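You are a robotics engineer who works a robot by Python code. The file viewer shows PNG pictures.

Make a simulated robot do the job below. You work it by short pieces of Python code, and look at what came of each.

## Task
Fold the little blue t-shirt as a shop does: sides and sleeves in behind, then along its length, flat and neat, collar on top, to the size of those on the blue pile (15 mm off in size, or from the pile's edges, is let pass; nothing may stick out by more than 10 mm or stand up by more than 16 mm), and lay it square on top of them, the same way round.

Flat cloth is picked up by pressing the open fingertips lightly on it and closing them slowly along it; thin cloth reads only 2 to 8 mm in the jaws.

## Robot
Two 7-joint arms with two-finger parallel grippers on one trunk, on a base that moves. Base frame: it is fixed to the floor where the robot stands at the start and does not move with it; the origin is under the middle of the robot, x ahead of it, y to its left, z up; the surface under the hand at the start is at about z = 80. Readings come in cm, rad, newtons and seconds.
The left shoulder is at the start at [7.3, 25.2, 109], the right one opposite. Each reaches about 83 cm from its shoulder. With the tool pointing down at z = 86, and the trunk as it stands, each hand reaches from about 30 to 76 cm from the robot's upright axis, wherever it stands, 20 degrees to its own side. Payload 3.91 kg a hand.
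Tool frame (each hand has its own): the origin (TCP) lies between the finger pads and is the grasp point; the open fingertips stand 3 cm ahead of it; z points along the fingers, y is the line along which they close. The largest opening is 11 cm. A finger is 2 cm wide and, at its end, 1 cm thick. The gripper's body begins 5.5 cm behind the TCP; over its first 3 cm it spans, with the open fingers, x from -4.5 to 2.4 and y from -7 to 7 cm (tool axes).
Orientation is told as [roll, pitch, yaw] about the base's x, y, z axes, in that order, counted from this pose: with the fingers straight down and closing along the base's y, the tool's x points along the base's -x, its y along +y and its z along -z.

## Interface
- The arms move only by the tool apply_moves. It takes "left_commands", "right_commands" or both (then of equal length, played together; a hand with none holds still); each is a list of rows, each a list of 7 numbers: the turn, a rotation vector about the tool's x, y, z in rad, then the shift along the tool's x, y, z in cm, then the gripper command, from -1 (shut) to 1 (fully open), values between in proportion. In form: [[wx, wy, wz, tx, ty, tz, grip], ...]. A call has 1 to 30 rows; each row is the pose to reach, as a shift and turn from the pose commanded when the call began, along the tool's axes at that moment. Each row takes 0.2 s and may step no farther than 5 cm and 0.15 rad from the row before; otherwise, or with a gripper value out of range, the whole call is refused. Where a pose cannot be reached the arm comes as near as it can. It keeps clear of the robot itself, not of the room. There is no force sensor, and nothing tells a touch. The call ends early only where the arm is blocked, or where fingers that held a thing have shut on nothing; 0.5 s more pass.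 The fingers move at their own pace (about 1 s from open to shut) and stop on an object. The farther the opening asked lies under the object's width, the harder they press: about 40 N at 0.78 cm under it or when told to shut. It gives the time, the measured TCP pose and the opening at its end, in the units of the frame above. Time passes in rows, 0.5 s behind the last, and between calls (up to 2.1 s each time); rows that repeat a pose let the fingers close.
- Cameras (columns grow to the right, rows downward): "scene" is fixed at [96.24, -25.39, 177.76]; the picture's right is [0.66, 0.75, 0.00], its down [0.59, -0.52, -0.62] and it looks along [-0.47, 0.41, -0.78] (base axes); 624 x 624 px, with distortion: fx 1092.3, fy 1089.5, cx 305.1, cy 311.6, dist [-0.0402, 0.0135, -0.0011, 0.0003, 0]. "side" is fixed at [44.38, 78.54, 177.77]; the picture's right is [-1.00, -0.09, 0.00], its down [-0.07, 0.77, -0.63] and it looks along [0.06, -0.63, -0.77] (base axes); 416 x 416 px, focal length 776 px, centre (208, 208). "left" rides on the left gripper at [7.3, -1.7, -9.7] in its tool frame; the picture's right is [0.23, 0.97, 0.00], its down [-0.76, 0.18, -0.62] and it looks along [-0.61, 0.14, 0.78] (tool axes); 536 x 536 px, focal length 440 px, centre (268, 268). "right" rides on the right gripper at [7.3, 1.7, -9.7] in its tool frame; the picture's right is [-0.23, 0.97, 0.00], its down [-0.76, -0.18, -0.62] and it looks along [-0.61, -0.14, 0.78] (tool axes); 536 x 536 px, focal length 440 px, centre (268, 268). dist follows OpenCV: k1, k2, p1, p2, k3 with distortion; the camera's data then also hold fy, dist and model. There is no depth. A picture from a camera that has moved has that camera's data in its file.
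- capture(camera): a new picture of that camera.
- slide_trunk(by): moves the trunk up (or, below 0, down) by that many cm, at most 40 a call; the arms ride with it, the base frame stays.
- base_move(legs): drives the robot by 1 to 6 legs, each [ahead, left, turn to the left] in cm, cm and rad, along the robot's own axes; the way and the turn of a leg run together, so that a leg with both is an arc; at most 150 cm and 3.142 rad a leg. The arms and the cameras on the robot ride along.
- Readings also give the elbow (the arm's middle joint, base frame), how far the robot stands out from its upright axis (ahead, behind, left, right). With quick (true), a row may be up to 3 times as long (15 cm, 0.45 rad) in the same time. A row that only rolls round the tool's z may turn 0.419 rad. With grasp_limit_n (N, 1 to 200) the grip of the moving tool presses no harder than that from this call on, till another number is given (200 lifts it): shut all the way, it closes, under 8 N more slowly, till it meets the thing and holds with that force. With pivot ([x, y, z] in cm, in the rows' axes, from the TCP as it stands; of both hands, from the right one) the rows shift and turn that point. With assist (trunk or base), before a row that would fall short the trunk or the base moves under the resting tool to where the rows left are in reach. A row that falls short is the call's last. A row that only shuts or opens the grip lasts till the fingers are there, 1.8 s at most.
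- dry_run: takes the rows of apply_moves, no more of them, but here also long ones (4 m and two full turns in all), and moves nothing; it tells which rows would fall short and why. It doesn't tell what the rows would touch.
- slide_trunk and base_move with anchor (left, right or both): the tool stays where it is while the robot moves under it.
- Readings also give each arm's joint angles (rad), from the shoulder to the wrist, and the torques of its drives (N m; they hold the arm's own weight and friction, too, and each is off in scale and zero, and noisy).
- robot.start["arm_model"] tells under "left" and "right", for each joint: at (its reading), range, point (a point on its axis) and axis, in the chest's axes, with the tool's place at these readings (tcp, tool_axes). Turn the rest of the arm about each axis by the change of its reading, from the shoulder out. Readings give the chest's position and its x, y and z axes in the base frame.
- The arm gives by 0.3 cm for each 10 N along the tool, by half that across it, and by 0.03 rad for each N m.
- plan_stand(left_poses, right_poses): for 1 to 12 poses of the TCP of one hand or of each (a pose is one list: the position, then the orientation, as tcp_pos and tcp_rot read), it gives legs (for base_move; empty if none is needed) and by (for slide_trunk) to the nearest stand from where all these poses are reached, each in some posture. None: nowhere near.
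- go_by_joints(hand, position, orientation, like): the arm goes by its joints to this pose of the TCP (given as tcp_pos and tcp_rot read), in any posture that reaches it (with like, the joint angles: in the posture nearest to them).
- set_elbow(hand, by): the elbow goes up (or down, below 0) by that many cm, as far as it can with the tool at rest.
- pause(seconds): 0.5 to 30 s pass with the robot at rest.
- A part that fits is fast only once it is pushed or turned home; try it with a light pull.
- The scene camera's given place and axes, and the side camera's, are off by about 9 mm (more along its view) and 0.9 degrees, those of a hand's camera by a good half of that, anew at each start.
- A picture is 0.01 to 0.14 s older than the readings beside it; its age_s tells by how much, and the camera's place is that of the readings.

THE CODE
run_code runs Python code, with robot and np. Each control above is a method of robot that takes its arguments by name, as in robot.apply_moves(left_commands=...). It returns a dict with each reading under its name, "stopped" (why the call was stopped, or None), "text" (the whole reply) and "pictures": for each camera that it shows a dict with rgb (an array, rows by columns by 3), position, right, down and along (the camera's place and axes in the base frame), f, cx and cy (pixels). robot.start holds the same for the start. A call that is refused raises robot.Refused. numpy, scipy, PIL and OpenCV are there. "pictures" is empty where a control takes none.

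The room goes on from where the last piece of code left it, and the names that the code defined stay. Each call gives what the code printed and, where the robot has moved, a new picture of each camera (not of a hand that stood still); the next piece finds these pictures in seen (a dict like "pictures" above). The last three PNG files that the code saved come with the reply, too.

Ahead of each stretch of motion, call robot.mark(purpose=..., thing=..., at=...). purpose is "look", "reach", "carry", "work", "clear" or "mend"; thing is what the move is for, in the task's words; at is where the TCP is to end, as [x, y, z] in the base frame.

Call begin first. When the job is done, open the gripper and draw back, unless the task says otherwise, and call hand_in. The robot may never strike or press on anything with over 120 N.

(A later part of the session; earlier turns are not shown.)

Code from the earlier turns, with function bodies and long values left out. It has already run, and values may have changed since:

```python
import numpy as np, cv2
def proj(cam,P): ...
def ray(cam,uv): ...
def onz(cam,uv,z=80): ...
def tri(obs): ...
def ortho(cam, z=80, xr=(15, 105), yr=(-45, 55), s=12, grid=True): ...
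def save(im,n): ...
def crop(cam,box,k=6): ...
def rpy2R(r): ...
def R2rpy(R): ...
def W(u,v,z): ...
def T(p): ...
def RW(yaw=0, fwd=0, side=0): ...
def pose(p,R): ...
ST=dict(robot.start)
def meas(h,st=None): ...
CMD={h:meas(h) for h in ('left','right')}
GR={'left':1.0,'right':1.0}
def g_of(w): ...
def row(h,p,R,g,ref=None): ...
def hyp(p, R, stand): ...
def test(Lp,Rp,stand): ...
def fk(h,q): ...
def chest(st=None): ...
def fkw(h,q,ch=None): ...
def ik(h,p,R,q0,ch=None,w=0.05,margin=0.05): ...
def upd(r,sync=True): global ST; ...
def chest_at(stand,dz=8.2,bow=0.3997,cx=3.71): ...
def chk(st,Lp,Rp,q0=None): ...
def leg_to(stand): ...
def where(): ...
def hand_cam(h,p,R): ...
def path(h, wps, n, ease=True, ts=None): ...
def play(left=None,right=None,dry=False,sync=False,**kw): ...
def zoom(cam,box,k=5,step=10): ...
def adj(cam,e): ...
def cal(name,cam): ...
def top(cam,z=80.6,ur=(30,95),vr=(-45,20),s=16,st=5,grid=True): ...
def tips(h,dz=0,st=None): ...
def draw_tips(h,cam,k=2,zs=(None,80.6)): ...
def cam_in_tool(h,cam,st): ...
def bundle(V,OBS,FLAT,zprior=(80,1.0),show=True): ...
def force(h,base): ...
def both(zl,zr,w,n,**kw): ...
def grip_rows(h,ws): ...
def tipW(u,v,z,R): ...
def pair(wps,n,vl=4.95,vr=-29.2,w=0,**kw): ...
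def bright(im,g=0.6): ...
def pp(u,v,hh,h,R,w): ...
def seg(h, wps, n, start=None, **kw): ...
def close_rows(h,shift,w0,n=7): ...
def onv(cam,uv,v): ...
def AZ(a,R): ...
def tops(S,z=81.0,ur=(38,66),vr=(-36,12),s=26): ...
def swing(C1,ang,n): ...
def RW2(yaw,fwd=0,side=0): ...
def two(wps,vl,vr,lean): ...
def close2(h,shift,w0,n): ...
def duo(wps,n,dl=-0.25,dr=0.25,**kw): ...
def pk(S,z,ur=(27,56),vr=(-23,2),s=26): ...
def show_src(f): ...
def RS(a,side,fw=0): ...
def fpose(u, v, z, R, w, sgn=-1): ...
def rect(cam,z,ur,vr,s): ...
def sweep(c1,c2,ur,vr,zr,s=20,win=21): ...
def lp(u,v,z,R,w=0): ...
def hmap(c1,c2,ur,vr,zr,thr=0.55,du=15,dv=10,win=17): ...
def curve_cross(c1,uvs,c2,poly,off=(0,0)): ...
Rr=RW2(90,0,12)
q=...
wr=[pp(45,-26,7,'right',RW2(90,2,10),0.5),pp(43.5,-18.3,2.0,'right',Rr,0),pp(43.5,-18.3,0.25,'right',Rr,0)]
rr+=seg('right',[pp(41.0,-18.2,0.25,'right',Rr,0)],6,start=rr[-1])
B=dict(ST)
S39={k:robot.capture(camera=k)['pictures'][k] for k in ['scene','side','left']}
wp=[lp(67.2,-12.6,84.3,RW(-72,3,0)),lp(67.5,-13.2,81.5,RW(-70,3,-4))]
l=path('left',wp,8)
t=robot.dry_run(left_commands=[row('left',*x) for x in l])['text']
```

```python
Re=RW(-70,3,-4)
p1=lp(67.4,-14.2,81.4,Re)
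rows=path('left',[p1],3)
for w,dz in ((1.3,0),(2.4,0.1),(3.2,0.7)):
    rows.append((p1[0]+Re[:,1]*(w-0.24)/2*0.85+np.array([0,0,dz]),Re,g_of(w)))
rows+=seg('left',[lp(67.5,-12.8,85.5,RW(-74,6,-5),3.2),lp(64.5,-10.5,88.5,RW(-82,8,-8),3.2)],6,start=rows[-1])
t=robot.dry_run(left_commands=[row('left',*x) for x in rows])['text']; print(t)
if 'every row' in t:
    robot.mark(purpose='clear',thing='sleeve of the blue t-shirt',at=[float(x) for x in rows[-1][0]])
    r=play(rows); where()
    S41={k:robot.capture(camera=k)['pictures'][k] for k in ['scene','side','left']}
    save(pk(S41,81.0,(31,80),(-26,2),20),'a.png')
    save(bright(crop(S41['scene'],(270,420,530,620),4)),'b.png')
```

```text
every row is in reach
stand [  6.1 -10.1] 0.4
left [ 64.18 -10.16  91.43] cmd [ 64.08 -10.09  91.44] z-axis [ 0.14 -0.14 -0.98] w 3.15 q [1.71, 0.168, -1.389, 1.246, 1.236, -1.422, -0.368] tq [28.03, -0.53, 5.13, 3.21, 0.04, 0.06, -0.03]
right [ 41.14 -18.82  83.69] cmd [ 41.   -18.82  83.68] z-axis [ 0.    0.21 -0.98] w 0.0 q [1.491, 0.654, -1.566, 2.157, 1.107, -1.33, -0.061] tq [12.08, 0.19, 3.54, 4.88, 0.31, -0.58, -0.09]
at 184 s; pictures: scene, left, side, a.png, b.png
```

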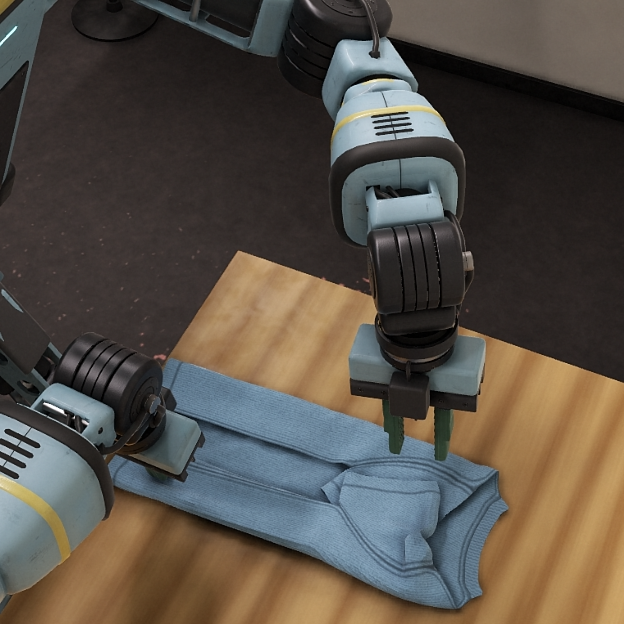

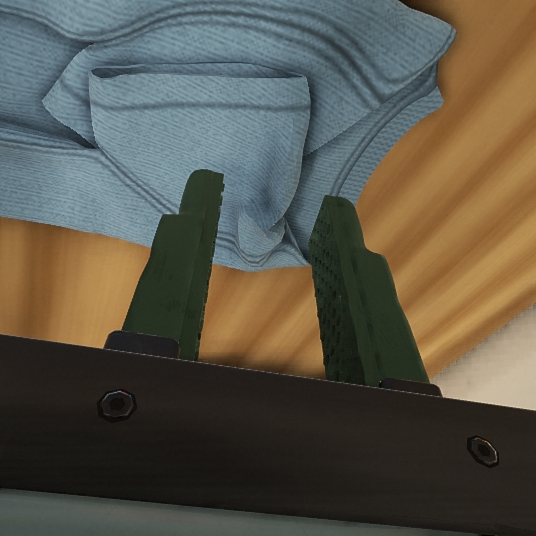

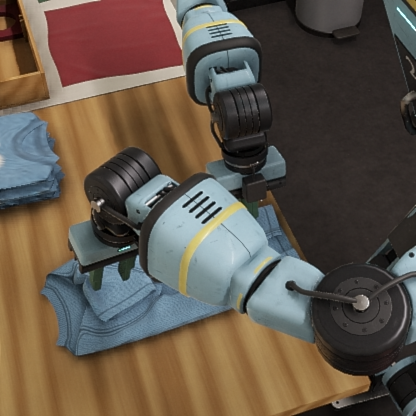

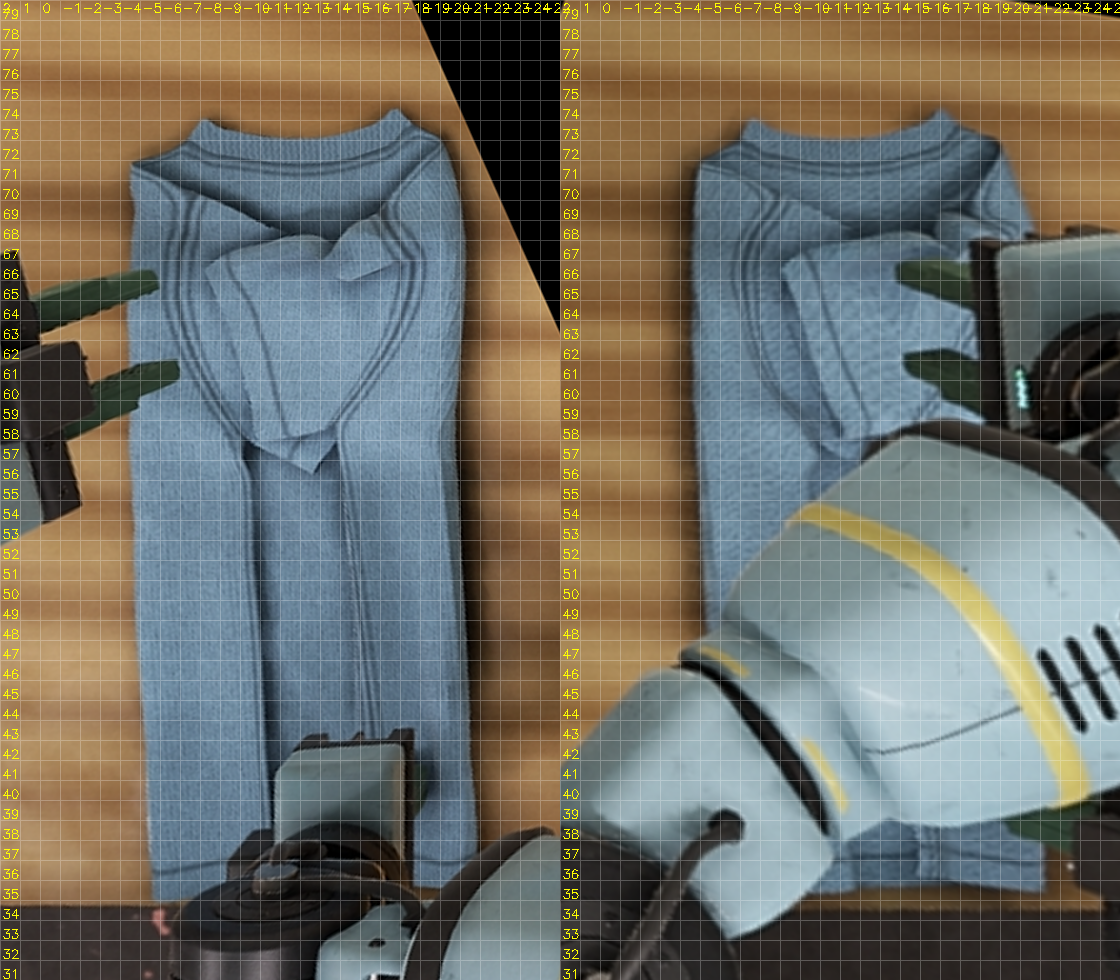

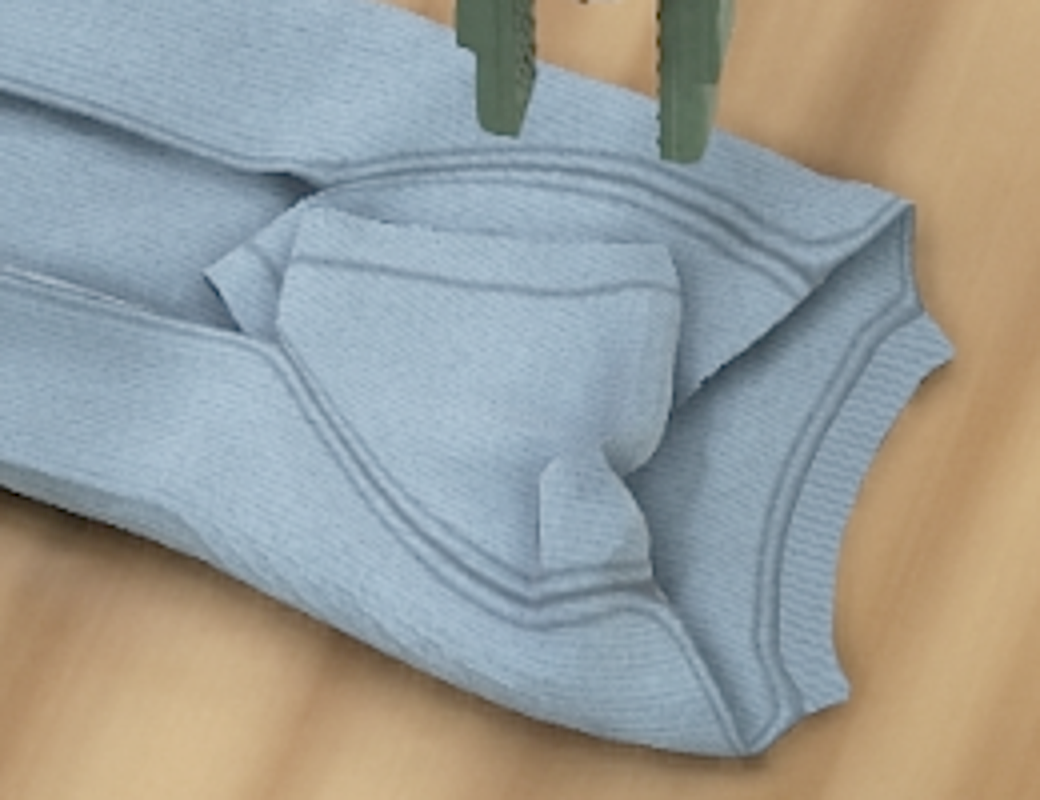

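```python
cs=cal('scene',S41['scene']); cd=cal('side',S41['side']); cL=cal('left',S41['left'])
save(bright(zoom(S41['left'],(180,140,360,290),6)),'a.png')
save(bright(zoom(S41['scene'],(370,500,480,615),8)),'b.png')
S41['right']=robot.capture(camera='right')['pictures']['right']
save(bright(zoom(S41['side'],(35,230,165,360),7)),'c.png')
```

```text
at 184 s; pictures: a.png, b.png, c.png
```

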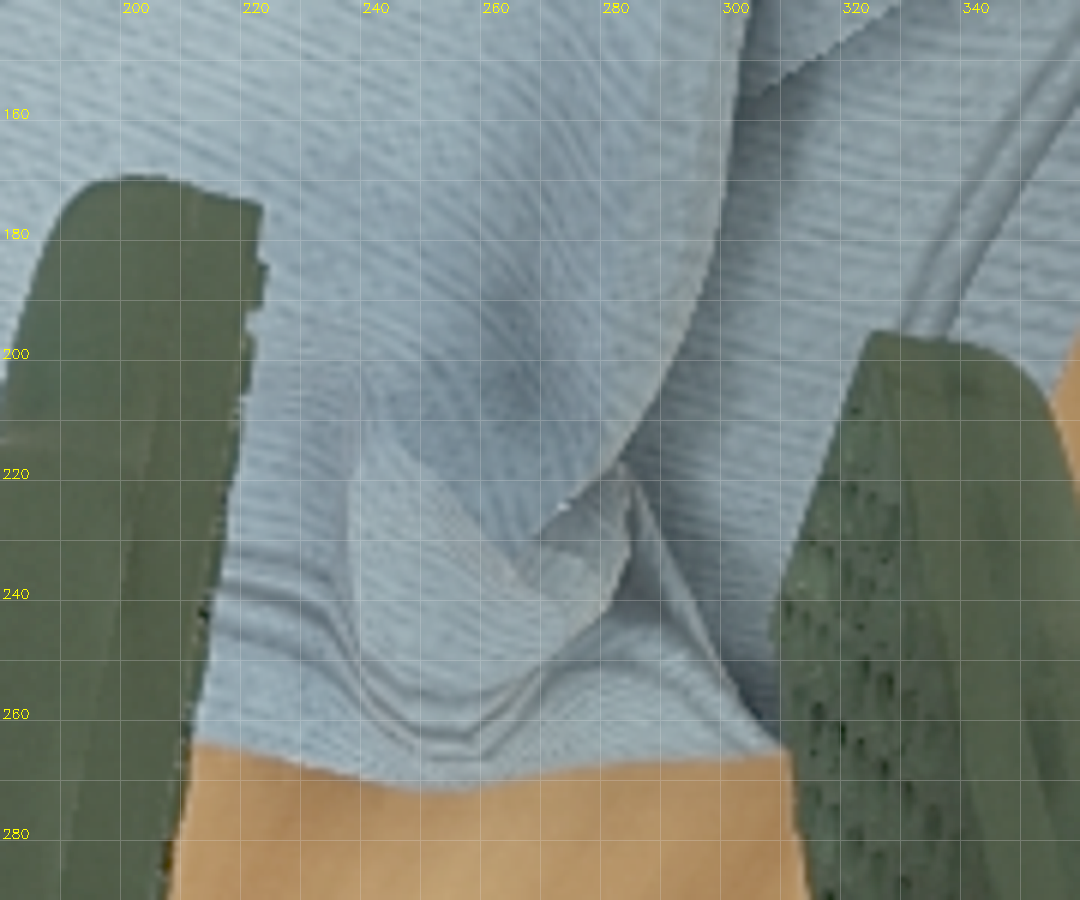

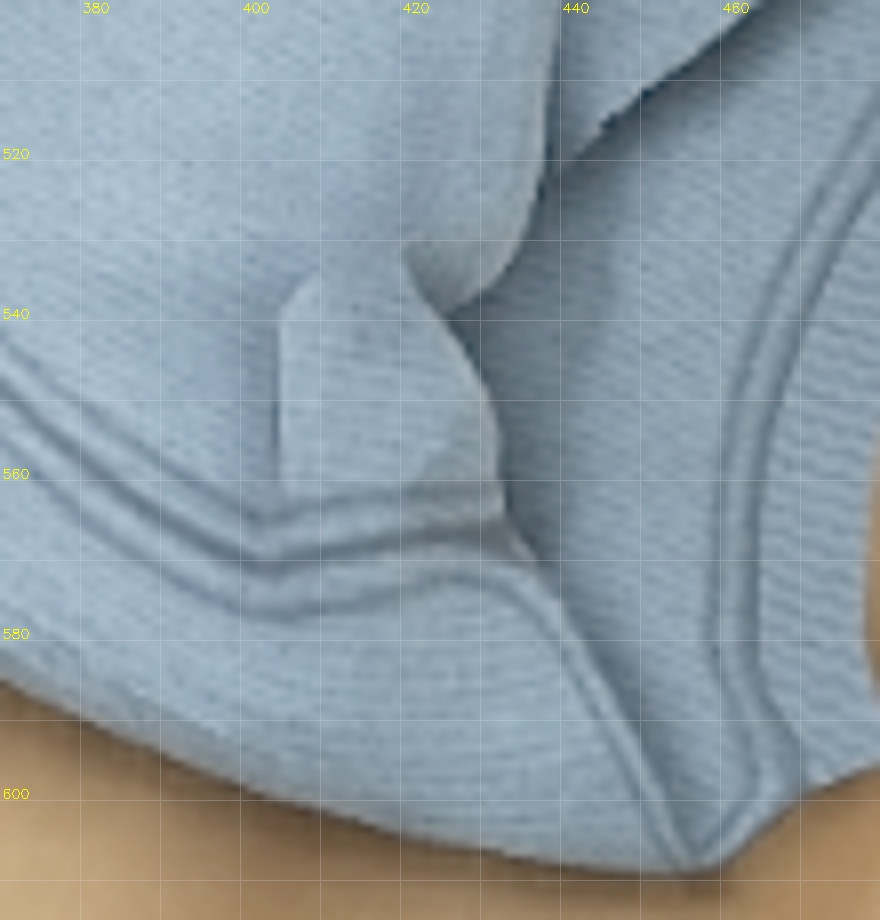

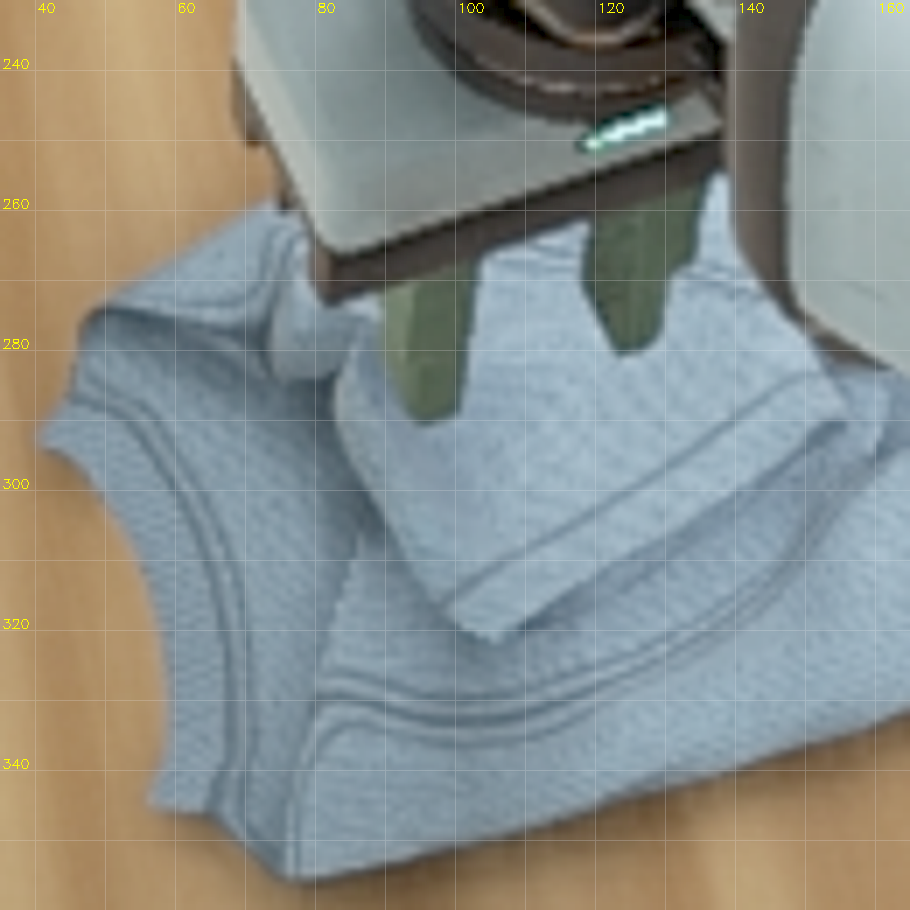

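```python
for nm,ob in {'notch':[(cs,(421,533)),(cL,(266,234))],'bump near':[(cs,(405,539)),(cL,(239,216))],'seam crest':[(cs,(412,569)),(cL,(254,263))],'armhole top':[(cs,(434,567)),(cL,(284,222)),(cd,(73,280))],'sleeve edge':[(cs,(436,525)),(cL,(296,190)),(cd,(83,288))],'A':[(cs,(436,482)),(cL,(307,77)),(cd,(105,321))],'B':[(cs,(345,472)),(cL,(91,70)),(cd,(155,290))],'shoulderR':[(cs,(457,608)),(cd,(48,275))],'shoulderL':[(cs,(498,471)),(cL,(455,32)),(cd,(76,355))]}.items():
    P,e=tri(ob); print(nm,T(P).round(1),np.round(e,2))
```

```text
notch [ 67.2 -15.7  83.8] [0.22 0.22]
bump near [ 66.  -16.2  82.4] [0.16 0.16]
seam crest [ 67.8 -19.   82.9] [0.1 0.1]
armhole top [ 69.3 -17.3  81.1] [0.27 0.42 0.33]
sleeve edge [ 68.2 -14.   82.9] [0.2  0.55 0.54]
A [66.5 -8.8 81.6] [0.14 0.26 0.18]
B [ 58.1 -11.4  81.8] [0.15 0.17 0.28]
shoulderR [ 72.8 -20.   80.9] [0.02 0.02]
shoulderL [71.7 -5.  81.1] [0.3  0.38 0.15]
at 184 s; pictures: none, as the robot has not moved
```

```python
Rs=RW(20,4,-2)
wp=[pp(65.3,-13.5,7.0,'left',RW(-20,6,-5),3.8),pp(66.1,-15.5,3.8,'left',Rs,4.0)]
rows=path('left',wp,15)
rows+=seg('left',[pp(66.9,-15.6,0.75,'left',Rs,4.7),pp(67.5,-15.6,0.6,'left',Rs,6.4)],9,start=rows[-1],ts=[0.5,1])
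t=robot.dry_run(left_commands=[row('left',*x) for x in rows])['text']; print(t)
if 'every row' in t:
    robot.mark(purpose='work',thing='pucker in the sleeve of the blue t-shirt',at=[float(x) for x in rows[-1][0]])
    r=play(rows); where()
    S42={k:robot.capture(camera=k)['pictures'][k] for k in ['scene','side','left']}
    save(bright(crop(S42['scene'],(270,420,530,620),4)),'b.png')
```

```text
every row is in reach
stand [  6.1 -10.1] 0.4
left [ 67.29 -15.52  83.49] cmd [ 67.29 -15.5   83.45] z-axis [ 0.07 -0.04 -1.  ] w 6.44 q [1.665, -0.337, -1.374, 0.318, 1.187, -1.318, 1.012] tq [26.85, -1.51, 1.5, 3.38, -0.03, 0.48, -0.07]
right [ 41.12 -18.82  83.69] cmd [ 41.   -18.82  83.68] z-axis [ 0.    0.21 -0.98] w 0.0 q [1.489, 0.654, -1.567, 2.155, 1.107, -1.33, -0.063] tq [11.7, 0.42, 3.51, 4.72, 0.45, -0.46, -0.07]
at 189 s; pictures: scene, left, side, b.png
```

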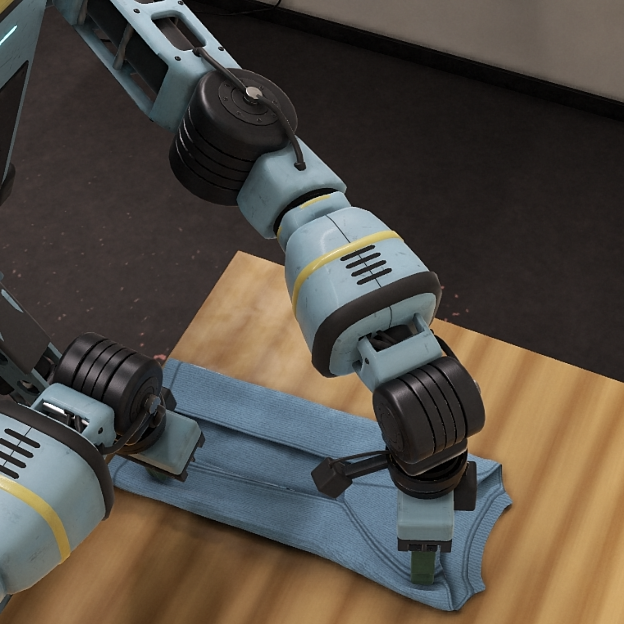

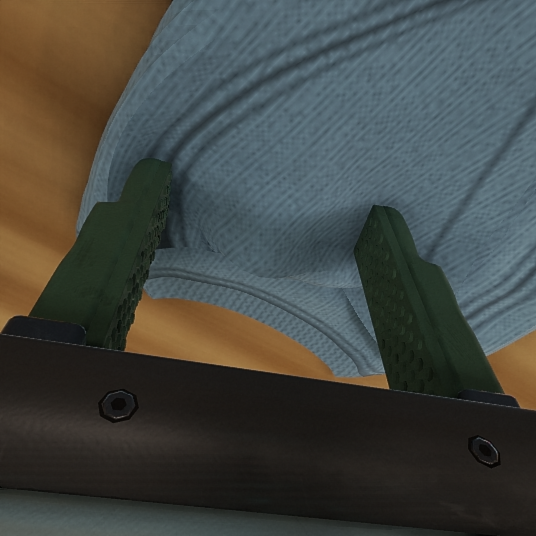

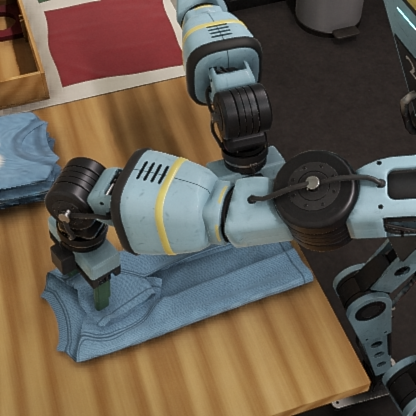

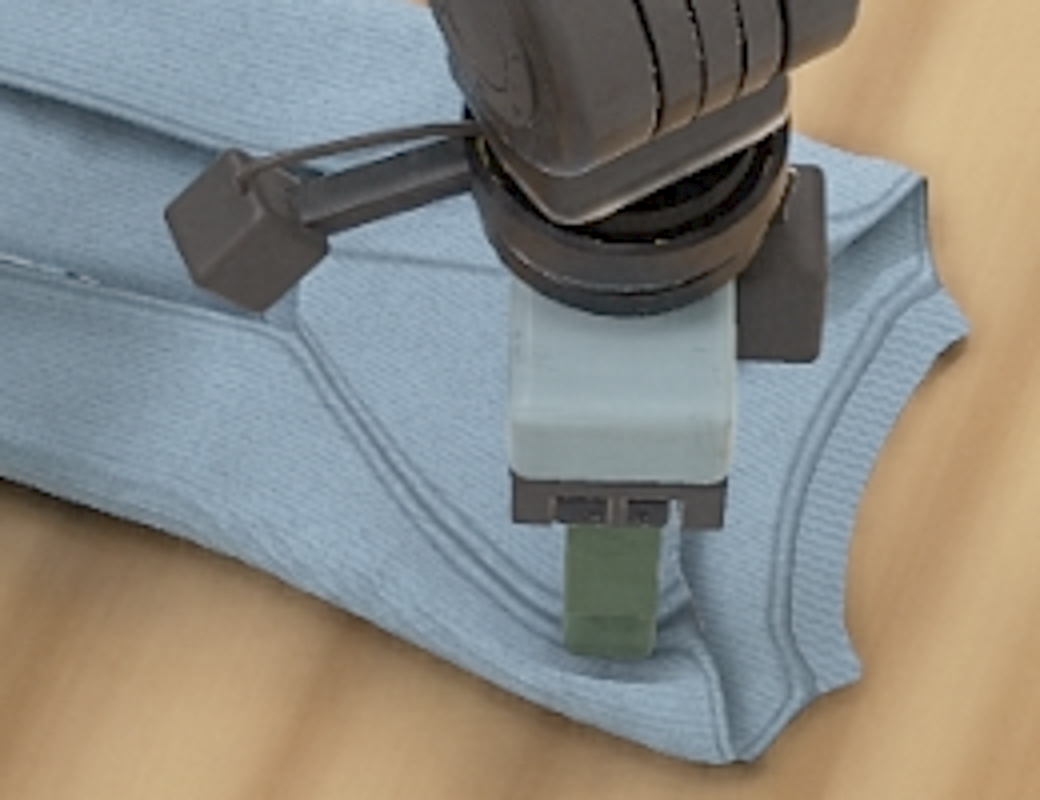

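```python
wp=[pp(67.4,-15.5,3.5,'left',Rs,6.4),pp(61,-6,9,'left',RW(-30,10,-5),5),pp(52,1,11,'left',RW2(-90,20,-5),4.5)]
rows=path('left',wp,18,ts=[0.17,0.58,1])
t=robot.dry_run(left_commands=[row('left',*x) for x in rows])['text']; print(t)
if 'every row' in t:
    robot.mark(purpose='clear',thing='sleeve of the blue t-shirt',at=[float(x) for x in rows[-1][0]])
    r=play(rows); where()
    S43={k:robot.capture(camera=k)['pictures'][k] for k in ['scene','side','left','right']}
    save(pk(S43,81.0,(31,80),(-26,2),20),'a.png')
    save(bright(crop(S43['scene'],(270,420,530,620),4)),'b.png')
```

```text
every row is in reach
Traceback (most recent call last):
  File "code123", line 6, in <module>
    r=play(rows); where()
  File "code10", line 28, in play
    r=robot.apply_moves(**a,**kw); upd(r,sync=False)
Refused: row 11 steps farther than a row can; nothing moved
at 189 s; pictures: scene, side
```

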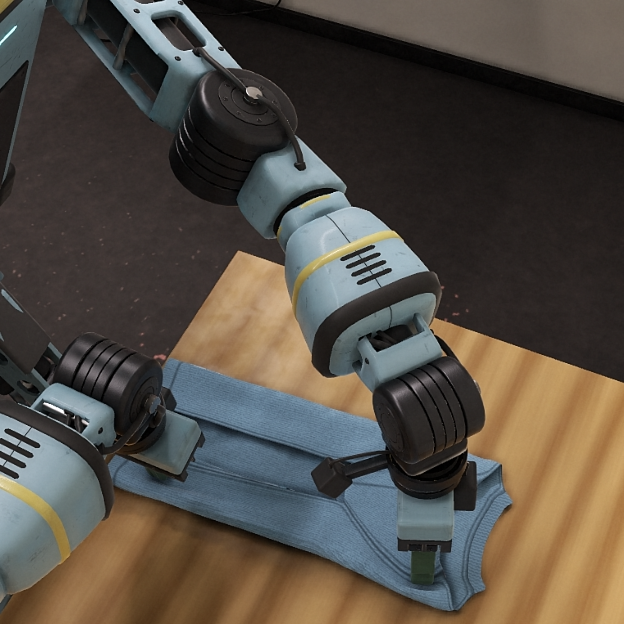

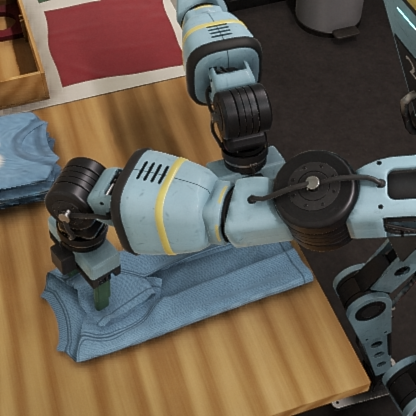

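```python
wp=[pp(67.4,-15.5,3.5,'left',Rs,6.4),pp(59,-8,8,'left',RW(-35,4,-6),4),pp(45,-4,7,'left',RW2(-90,0,-12),0.5)]
rows=path('left',wp,21,ts=[0.14,0.57,1])
t=robot.dry_run(left_commands=[row('left',*x) for x in rows])['text']; print(t)
if 'every row' in t:
    robot.mark(purpose='reach',thing='hem end of the blue t-shirt',at=[float(x) for x in rows[-1][0]])
    r=play(rows); where()
    S43={k:robot.capture(camera=k)['pictures'][k] for k in ['scene','side','left','right']}
    save(pk(S43,81.0,(31,80),(-26,2),20),'a.png')
    save(bright(crop(S43['scene'],(270,420,530,620),4)),'b.png')
```

```text
every row is in reach
stand [  6.1 -10.1] 0.4
left [44.94 -3.4  89.74] cmd [45.   -3.38 89.79] z-axis [ 0.   -0.21 -0.98] w 0.45 q [1.67, 0.585, -1.539, 2.075, 1.307, -1.367, -0.087] tq [20.24, 1.24, 5.75, 3.6, 0.14, 0.34, -0.07]
right [ 41.13 -18.81  83.68] cmd [ 41.   -18.82  83.68] z-axis [ 0.    0.21 -0.98] w 0.0 q [1.489, 0.654, -1.567, 2.154, 1.107, -1.328, -0.063] tq [11.37, 0.72, 3.75, 4.61, 0.31, -0.47, -0.07]
at 194 s; pictures: scene, left, side, a.png, b.png
```

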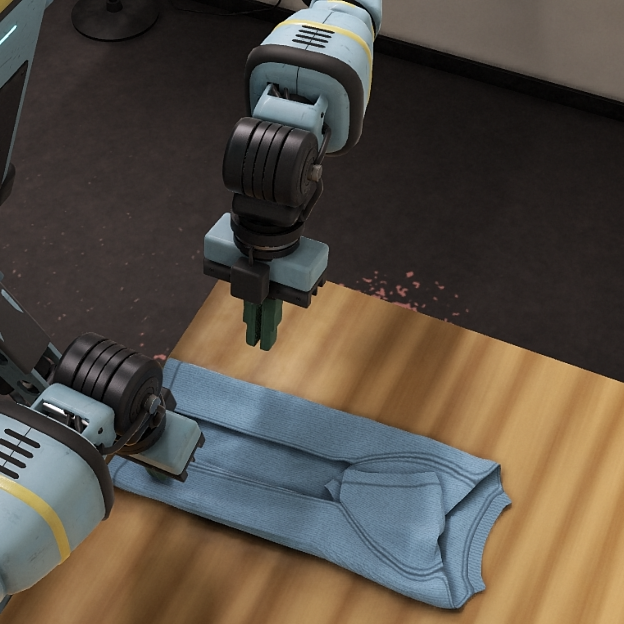

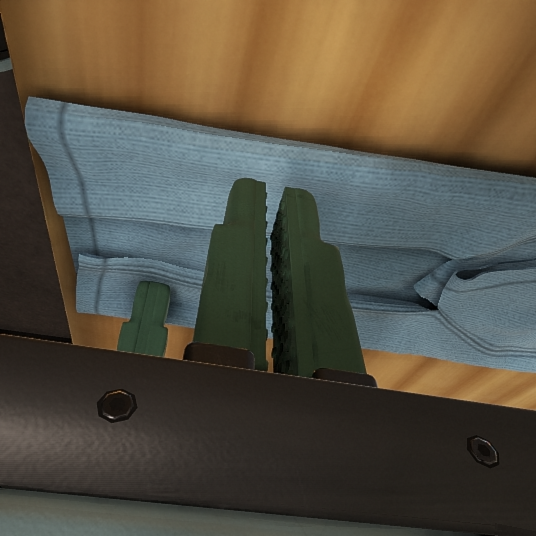

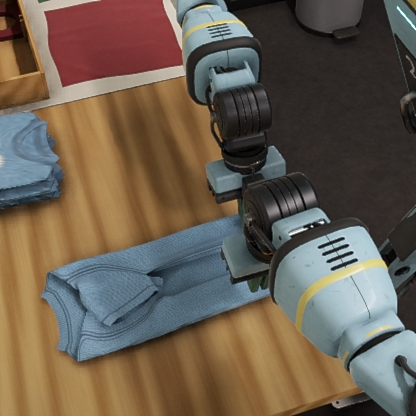

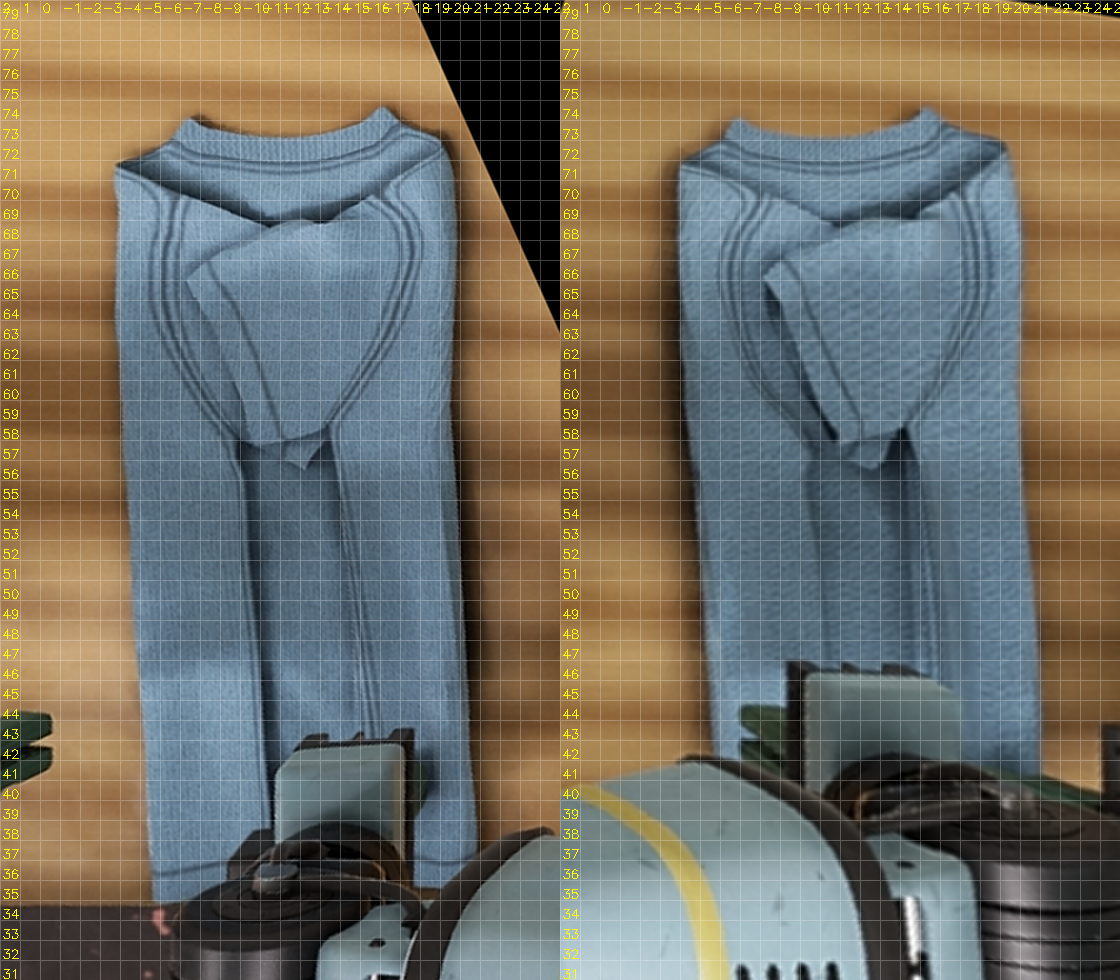

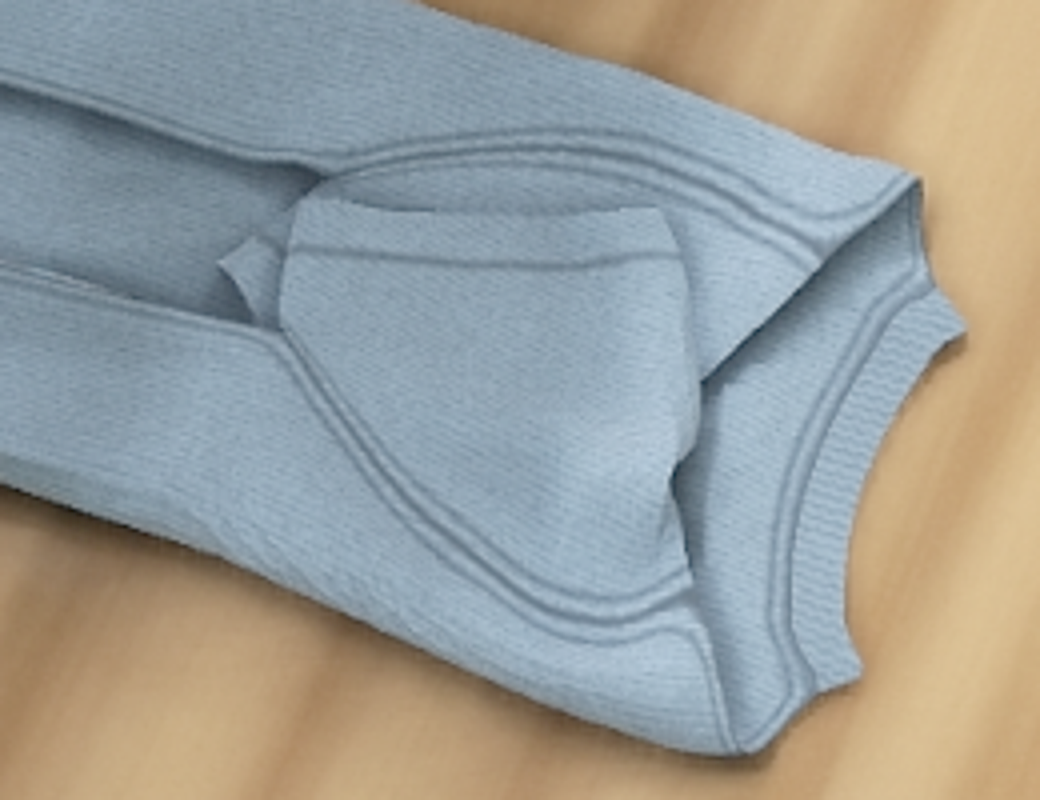

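```python
VC=-13.6
def both(u,z,t,dv=5.5,lean=5):
    RL=RW2(-90,t,-lean); RR=RW2(90,t,lean)
    return (tipW(u,VC+dv,z,RL),RL),(tipW(u,VC-dv,z,RR),RR)
for su in (-7,-9,-11):
    for t0 in (66,74):
        seq=[both(36,92,30),both(30,83,t0-8),both(30,81.5,t0),both(34.2,80.6,t0),both(30,88,50),both(26,96,20),both(34,97,0),both(45,90,-10),both(50,82.5,-10)]
        print(su,t0,test([a for a,b in seq],[b for a,b in seq],(su,VC,0))[:420])
```

```text
-7 66 every row is in reach
-7 74 every row is in reach
-9 66 every row is in reach
-9 74 every row is in reach
-11 66 every row is in reach
-11 74 every row is in reach
at 194 s; pictures: scene, side
```

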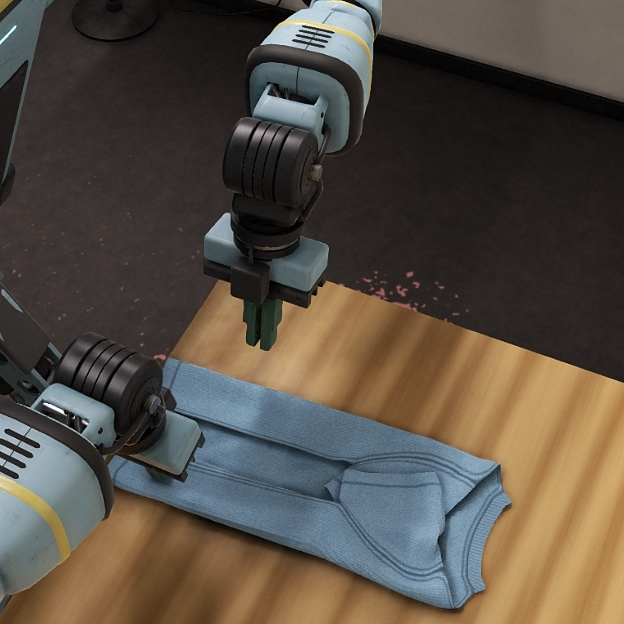

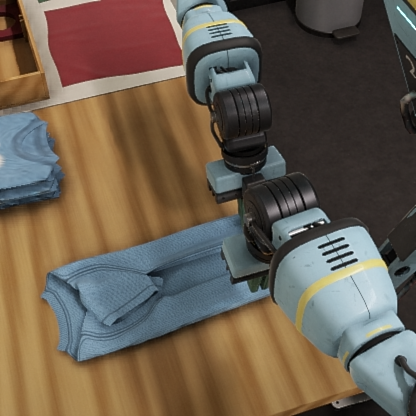

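```python
seq=[both(36,92,30),both(30,81.5,74),both(34.2,80.6,74),both(30,88,50),both(26,96,20),both(34,97,0),both(45,90,-15),both(49,82.5,-22)]
q0={h:np.array(ST[h+'_joint angles']) for h in ('left','right')}
chk((-8,VC,0),[a for a,b in seq],[b for a,b in seq],q0)
print(test([a for a,b in seq],[b for a,b in seq],(-8,VC,0))[:600])
print({k:v for k,v in ST.items() if 'stand' in k or 'chest' in k or 'trunk' in k})
```

```text
(-8, -13.6, 0)
  left [35. -8. 95.] [ 1.78  0.49 -1.61  2.24  0.83 -1.58  0.16] 0.0 0.0 [ 28.  25. 111.]
  left [27. -8. 82.] [ 1.32  0.33 -2.15  2.12 -0.58 -1.92  0.37] 0.0 0.0 [22. 20. 97.]
  left [31. -8. 81.] [ 1.37  0.36 -2.12  2.03 -0.52 -1.79  0.41] 0.0 0.0 [23. 21. 98.]
  left [28. -8. 90.] [ 1.46  0.42 -1.8   2.42  0.08 -1.89  0.24] 0.0 0.0 [ 25.  22. 102.]
  left [25. -8. 99.] [ 1.59  0.39 -1.29  2.45  1.06 -1.96  0.26] 0.0 0.0 [ 27.  22. 106.]
  left [ 34.  -8. 100.] [ 1.6   0.39 -1.1   1.96  1.37 -1.9  -0.12] 0.0 0.0 [ 28.  22. 107.]
  left [46. -8. 93.] [ 1.62  0.2  -1.15  1.19  1.38 -1.84 -0.62] 0.0 0.0 [ 29.  16. 107.]
  left [50. -8. 85.] [ 1.66 -0.11 -1.2   0.39  1.34 -1.73 -1.08] 0.0 0.0 [ 29.   5. 108.]
  right [ 35. -19.  95.] [ 1.72  0.49 -1.55  2.24  0.8  -1.62  0.12] 0.0 0.0 [ 27. -52. 110.]
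  right [ 27. -19.  82.] [ 1.39  0.29 -2.22  2.12 -0.51 -1.96  0.45] 0.0 0.0 [ 24. -46.  98.]
  right [ 31. -19.  81.] [ 1.43  0.31 -2.19  2.03 -0.46 -1.83  0.48] 0.0 0.0 [ 24. -47.  99.]
  right [ 28. -19.  90.] [ 1.54  0.4  -1.87  2.42  0.13 -1.88  0.33] 0.0 0.0 [ 26. -49. 103.]
  right [ 25. -19.  99.] [ 1.63  0.4  -1.32  2.45  1.07 -1.92  0.28] 0.0 0.0 [ 28. -49. 108.]
  right [ 34. -19. 100.] [ 1.63  0.4  -1.14  1.96  1.39 -1.86 -0.11] 0.0 0.0 [ 28. -49. 108.]
  right [ 46. -19.  93.] [ 1.64  0.21 -1.18  1.19  1.41 -1.82 -0.62] 0.0 0.0 [ 29. -43. 108.]
  right [ 50. -19.  85.] [ 1.67 -0.1  -1.24  0.39  1.37 -1.73 -1.07] 0.0 0.0 [ 29. -33. 109.]
every row is in reach
{'trunk travel left (down, up)': [-43.4, 8.0], 'stands out': [45.0, 28.0, 47.0, 49.0], 'chest position': [12.91, -5.37, 118.34], 'chest axes': [[0.8382, 0.3849, -0.3863], [-0.4173, 0.9088, 0.0], [0.3511, 0.1612, 0.9224]]}
at 194 s; pictures: scene, side
```

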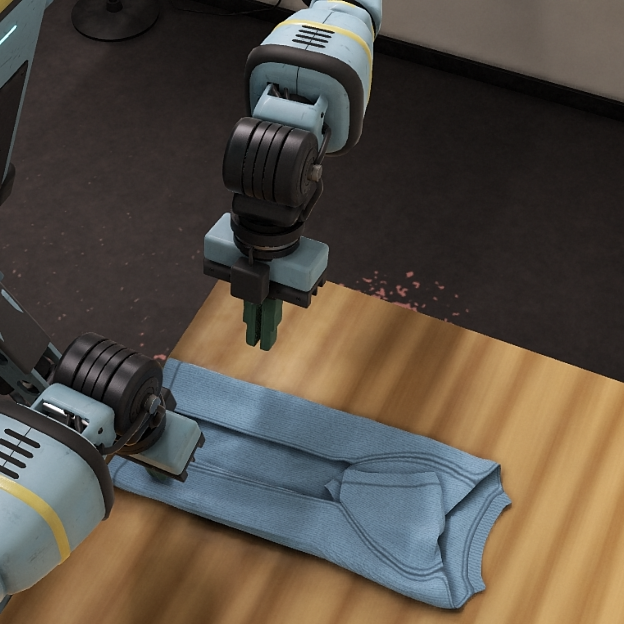

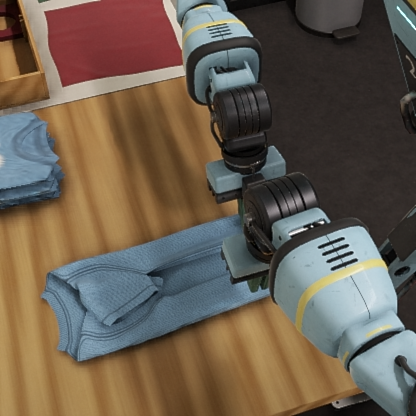

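```python
Rl=RW2(-90,0,-12)
l=path('left',[pp(41.0,-8.0,2.0,'left',Rl,0),pp(40.7,-8.2,0.2,'left',Rl,0)],7)
rr=[(CMD['right'][0],CMD['right'][1],GR['right'])]*7
l+=seg('left',[pp(37.8,-8.2,0.2,'left',Rl,0)],7,start=l[-1])
rr+=path('right',[pp(37.55,-18.2,0.25,'right',Rr,0)],7)
l+=seg('left',[pp(37.8,-8.1,2.5,'left',Rl,0),pp(41,-7.9,7,'left',RW2(-90,20,-7),3)],6,start=l[-1])
rr+=seg('right',[pp(37.55,-18.3,2.5,'right',Rr,0),pp(41.5,-19.1,7,'right',RW2(90,20,7),3)],6,start=rr[-1])
t=play(l,rr,dry=True)
if 'every row' in t:
    robot.mark(purpose='work',thing='blue t-shirt, hem to the table edge',at=[float(x) for x in rr[13][0]])
    r=play(l,rr); where()
    S44={k:robot.capture(camera=k)['pictures'][k] for k in ['scene','side','left','right']}
    save(pk(S44,81.0,(28,77),(-26,2),20),'a.png')
```

```text
every row is in reach
stand [  6.1 -10.1] 0.4
left [39.98 -7.57 89.65] cmd [39.98 -7.53 89.66] z-axis [ 0.34 -0.13 -0.93] w 3.04 q [1.688, 0.377, -1.695, 2.306, 0.85, -1.585, 0.346] tq [17.81, 0.21, 4.82, 3.85, -0.21, -0.02, -0.03]
right [ 40.63 -19.44  90.26] cmd [ 40.48 -19.47  90.3 ] z-axis [ 0.34  0.12 -0.93] w 3.01 q [1.604, 0.623, -1.595, 2.428, 0.829, -1.59, 0.19] tq [12.49, 0.1, 4.26, 4.13, -0.28, -0.55, -0.08]
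at 198 s; pictures: scene, right, left, side, a.png
```

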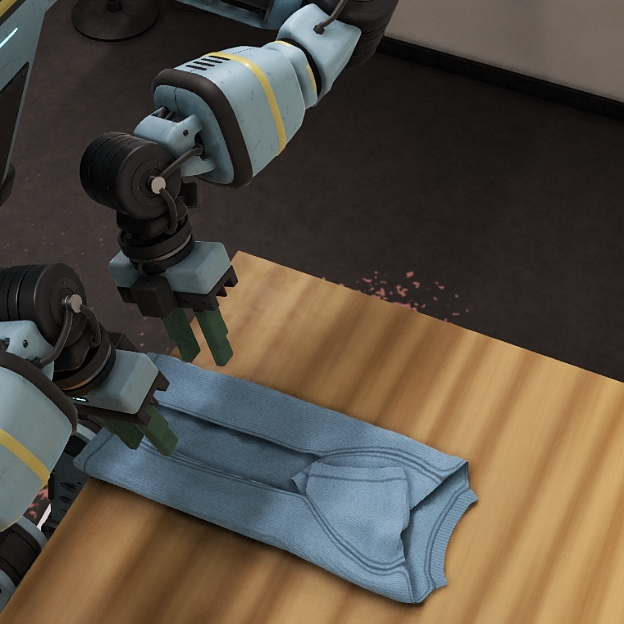

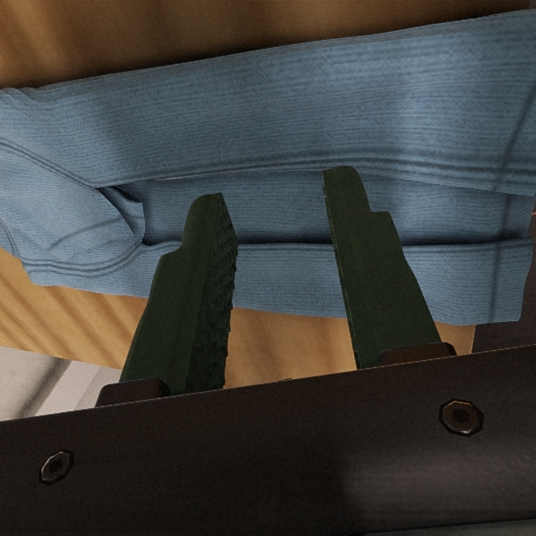

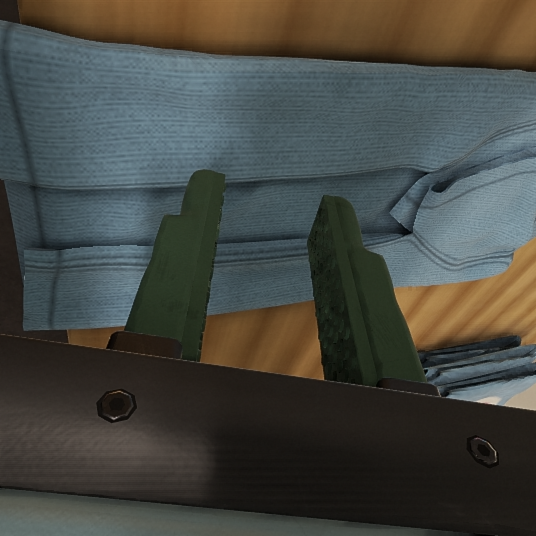

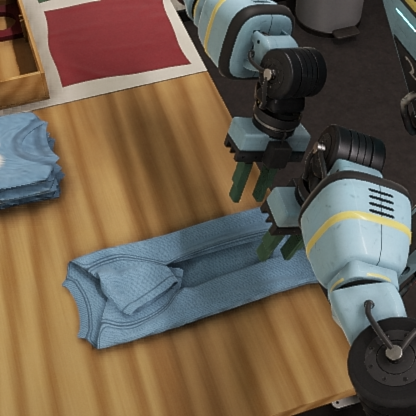

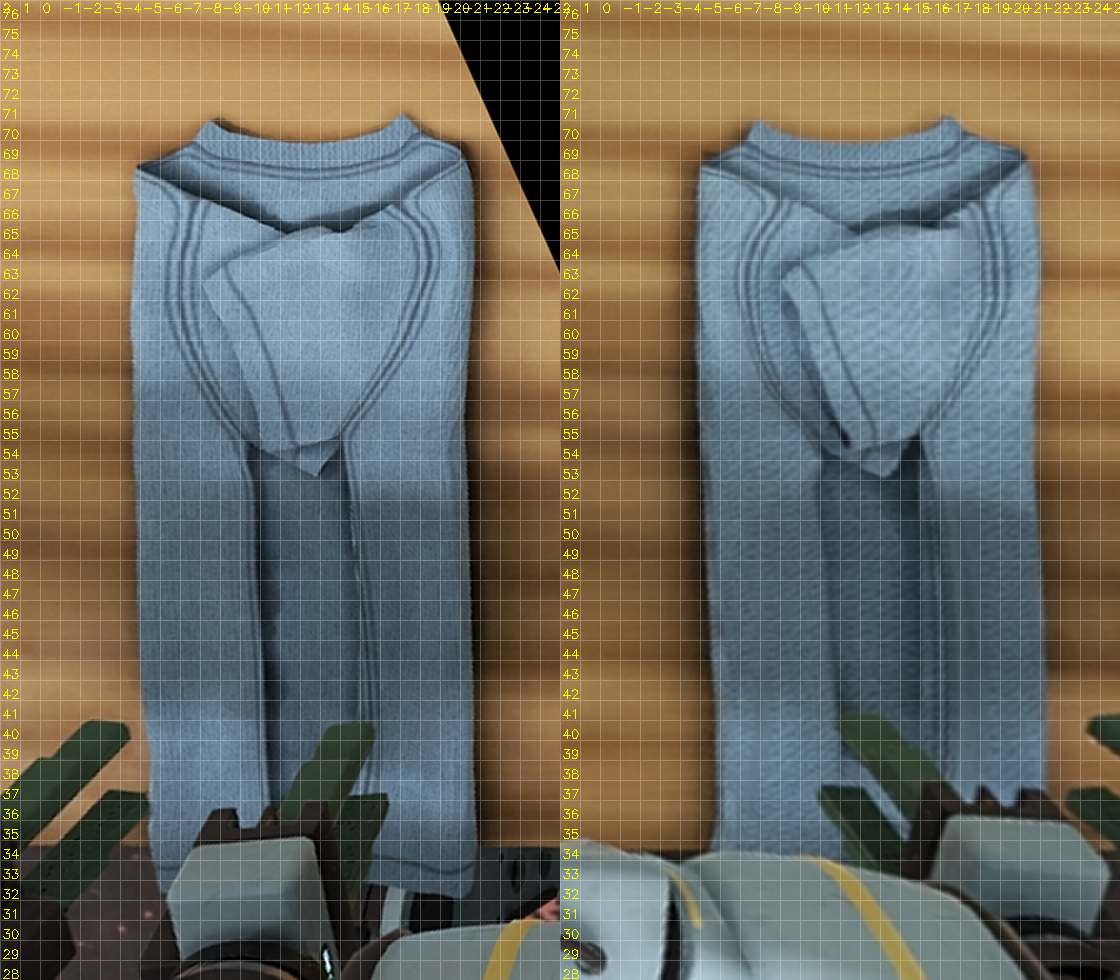

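```python
VL,VR=-8.1,-19.2; LEAN=5
robot.mark(purpose='reach',thing='hem of the blue t-shirt',at=[float(x) for x in W(31.3,-13.6,81.2)])
r=upd(robot.base_move(legs=[leg_to((-9,-13.6,0))])); where()
l,rr=duo([(28.3,0,4.0,52,4.5),(30.6,0,0.5,72,4.6)],10)
t=play(l,rr,dry=True)
if 'every row' in t:
    r=play(l,rr); where()
```

```text
stand [ -9.1 -13.8] -0.3
left [ 25.12 -11.24  89.63] cmd [ 25.12 -11.24  89.63] z-axis [ 0.34 -0.13 -0.93] w 3.04 q [1.688, 0.377, -1.695, 2.306, 0.852, -1.585, 0.344] tq [18.29, 0.06, 5.24, 4.05, -0.16, -0.04, 0.0]
right [ 25.62 -23.16  90.25] cmd [ 25.62 -23.16  90.25] z-axis [ 0.34  0.12 -0.93] w 3.01 q [1.604, 0.625, -1.595, 2.429, 0.829, -1.592, 0.19] tq [12.57, 0.06, 4.16, 4.52, -0.14, -0.42, -0.11]
every row is in reach
stand [ -9.2 -13.8] -0.3
left [27.41 -7.86 81.35] cmd [27.51 -7.84 81.28] z-axis [ 0.95 -0.09 -0.31] w 4.55 q [1.429, 0.29, -2.234, 2.096, -0.433, -1.911, 0.504] tq [14.12, -0.79, 3.43, 6.68, -0.58, -0.61, 0.08]
right [ 27.91 -19.48  81.92] cmd [ 28.01 -19.46  81.92] z-axis [ 0.95  0.09 -0.31] w 4.44 q [1.351, 0.351, -2.121, 2.101, -0.515, -1.841, 0.382] tq [11.05, -1.34, 2.95, 6.45, -0.55, -0.85, -0.13]
at 203 s; pictures: scene, right, left, side
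```

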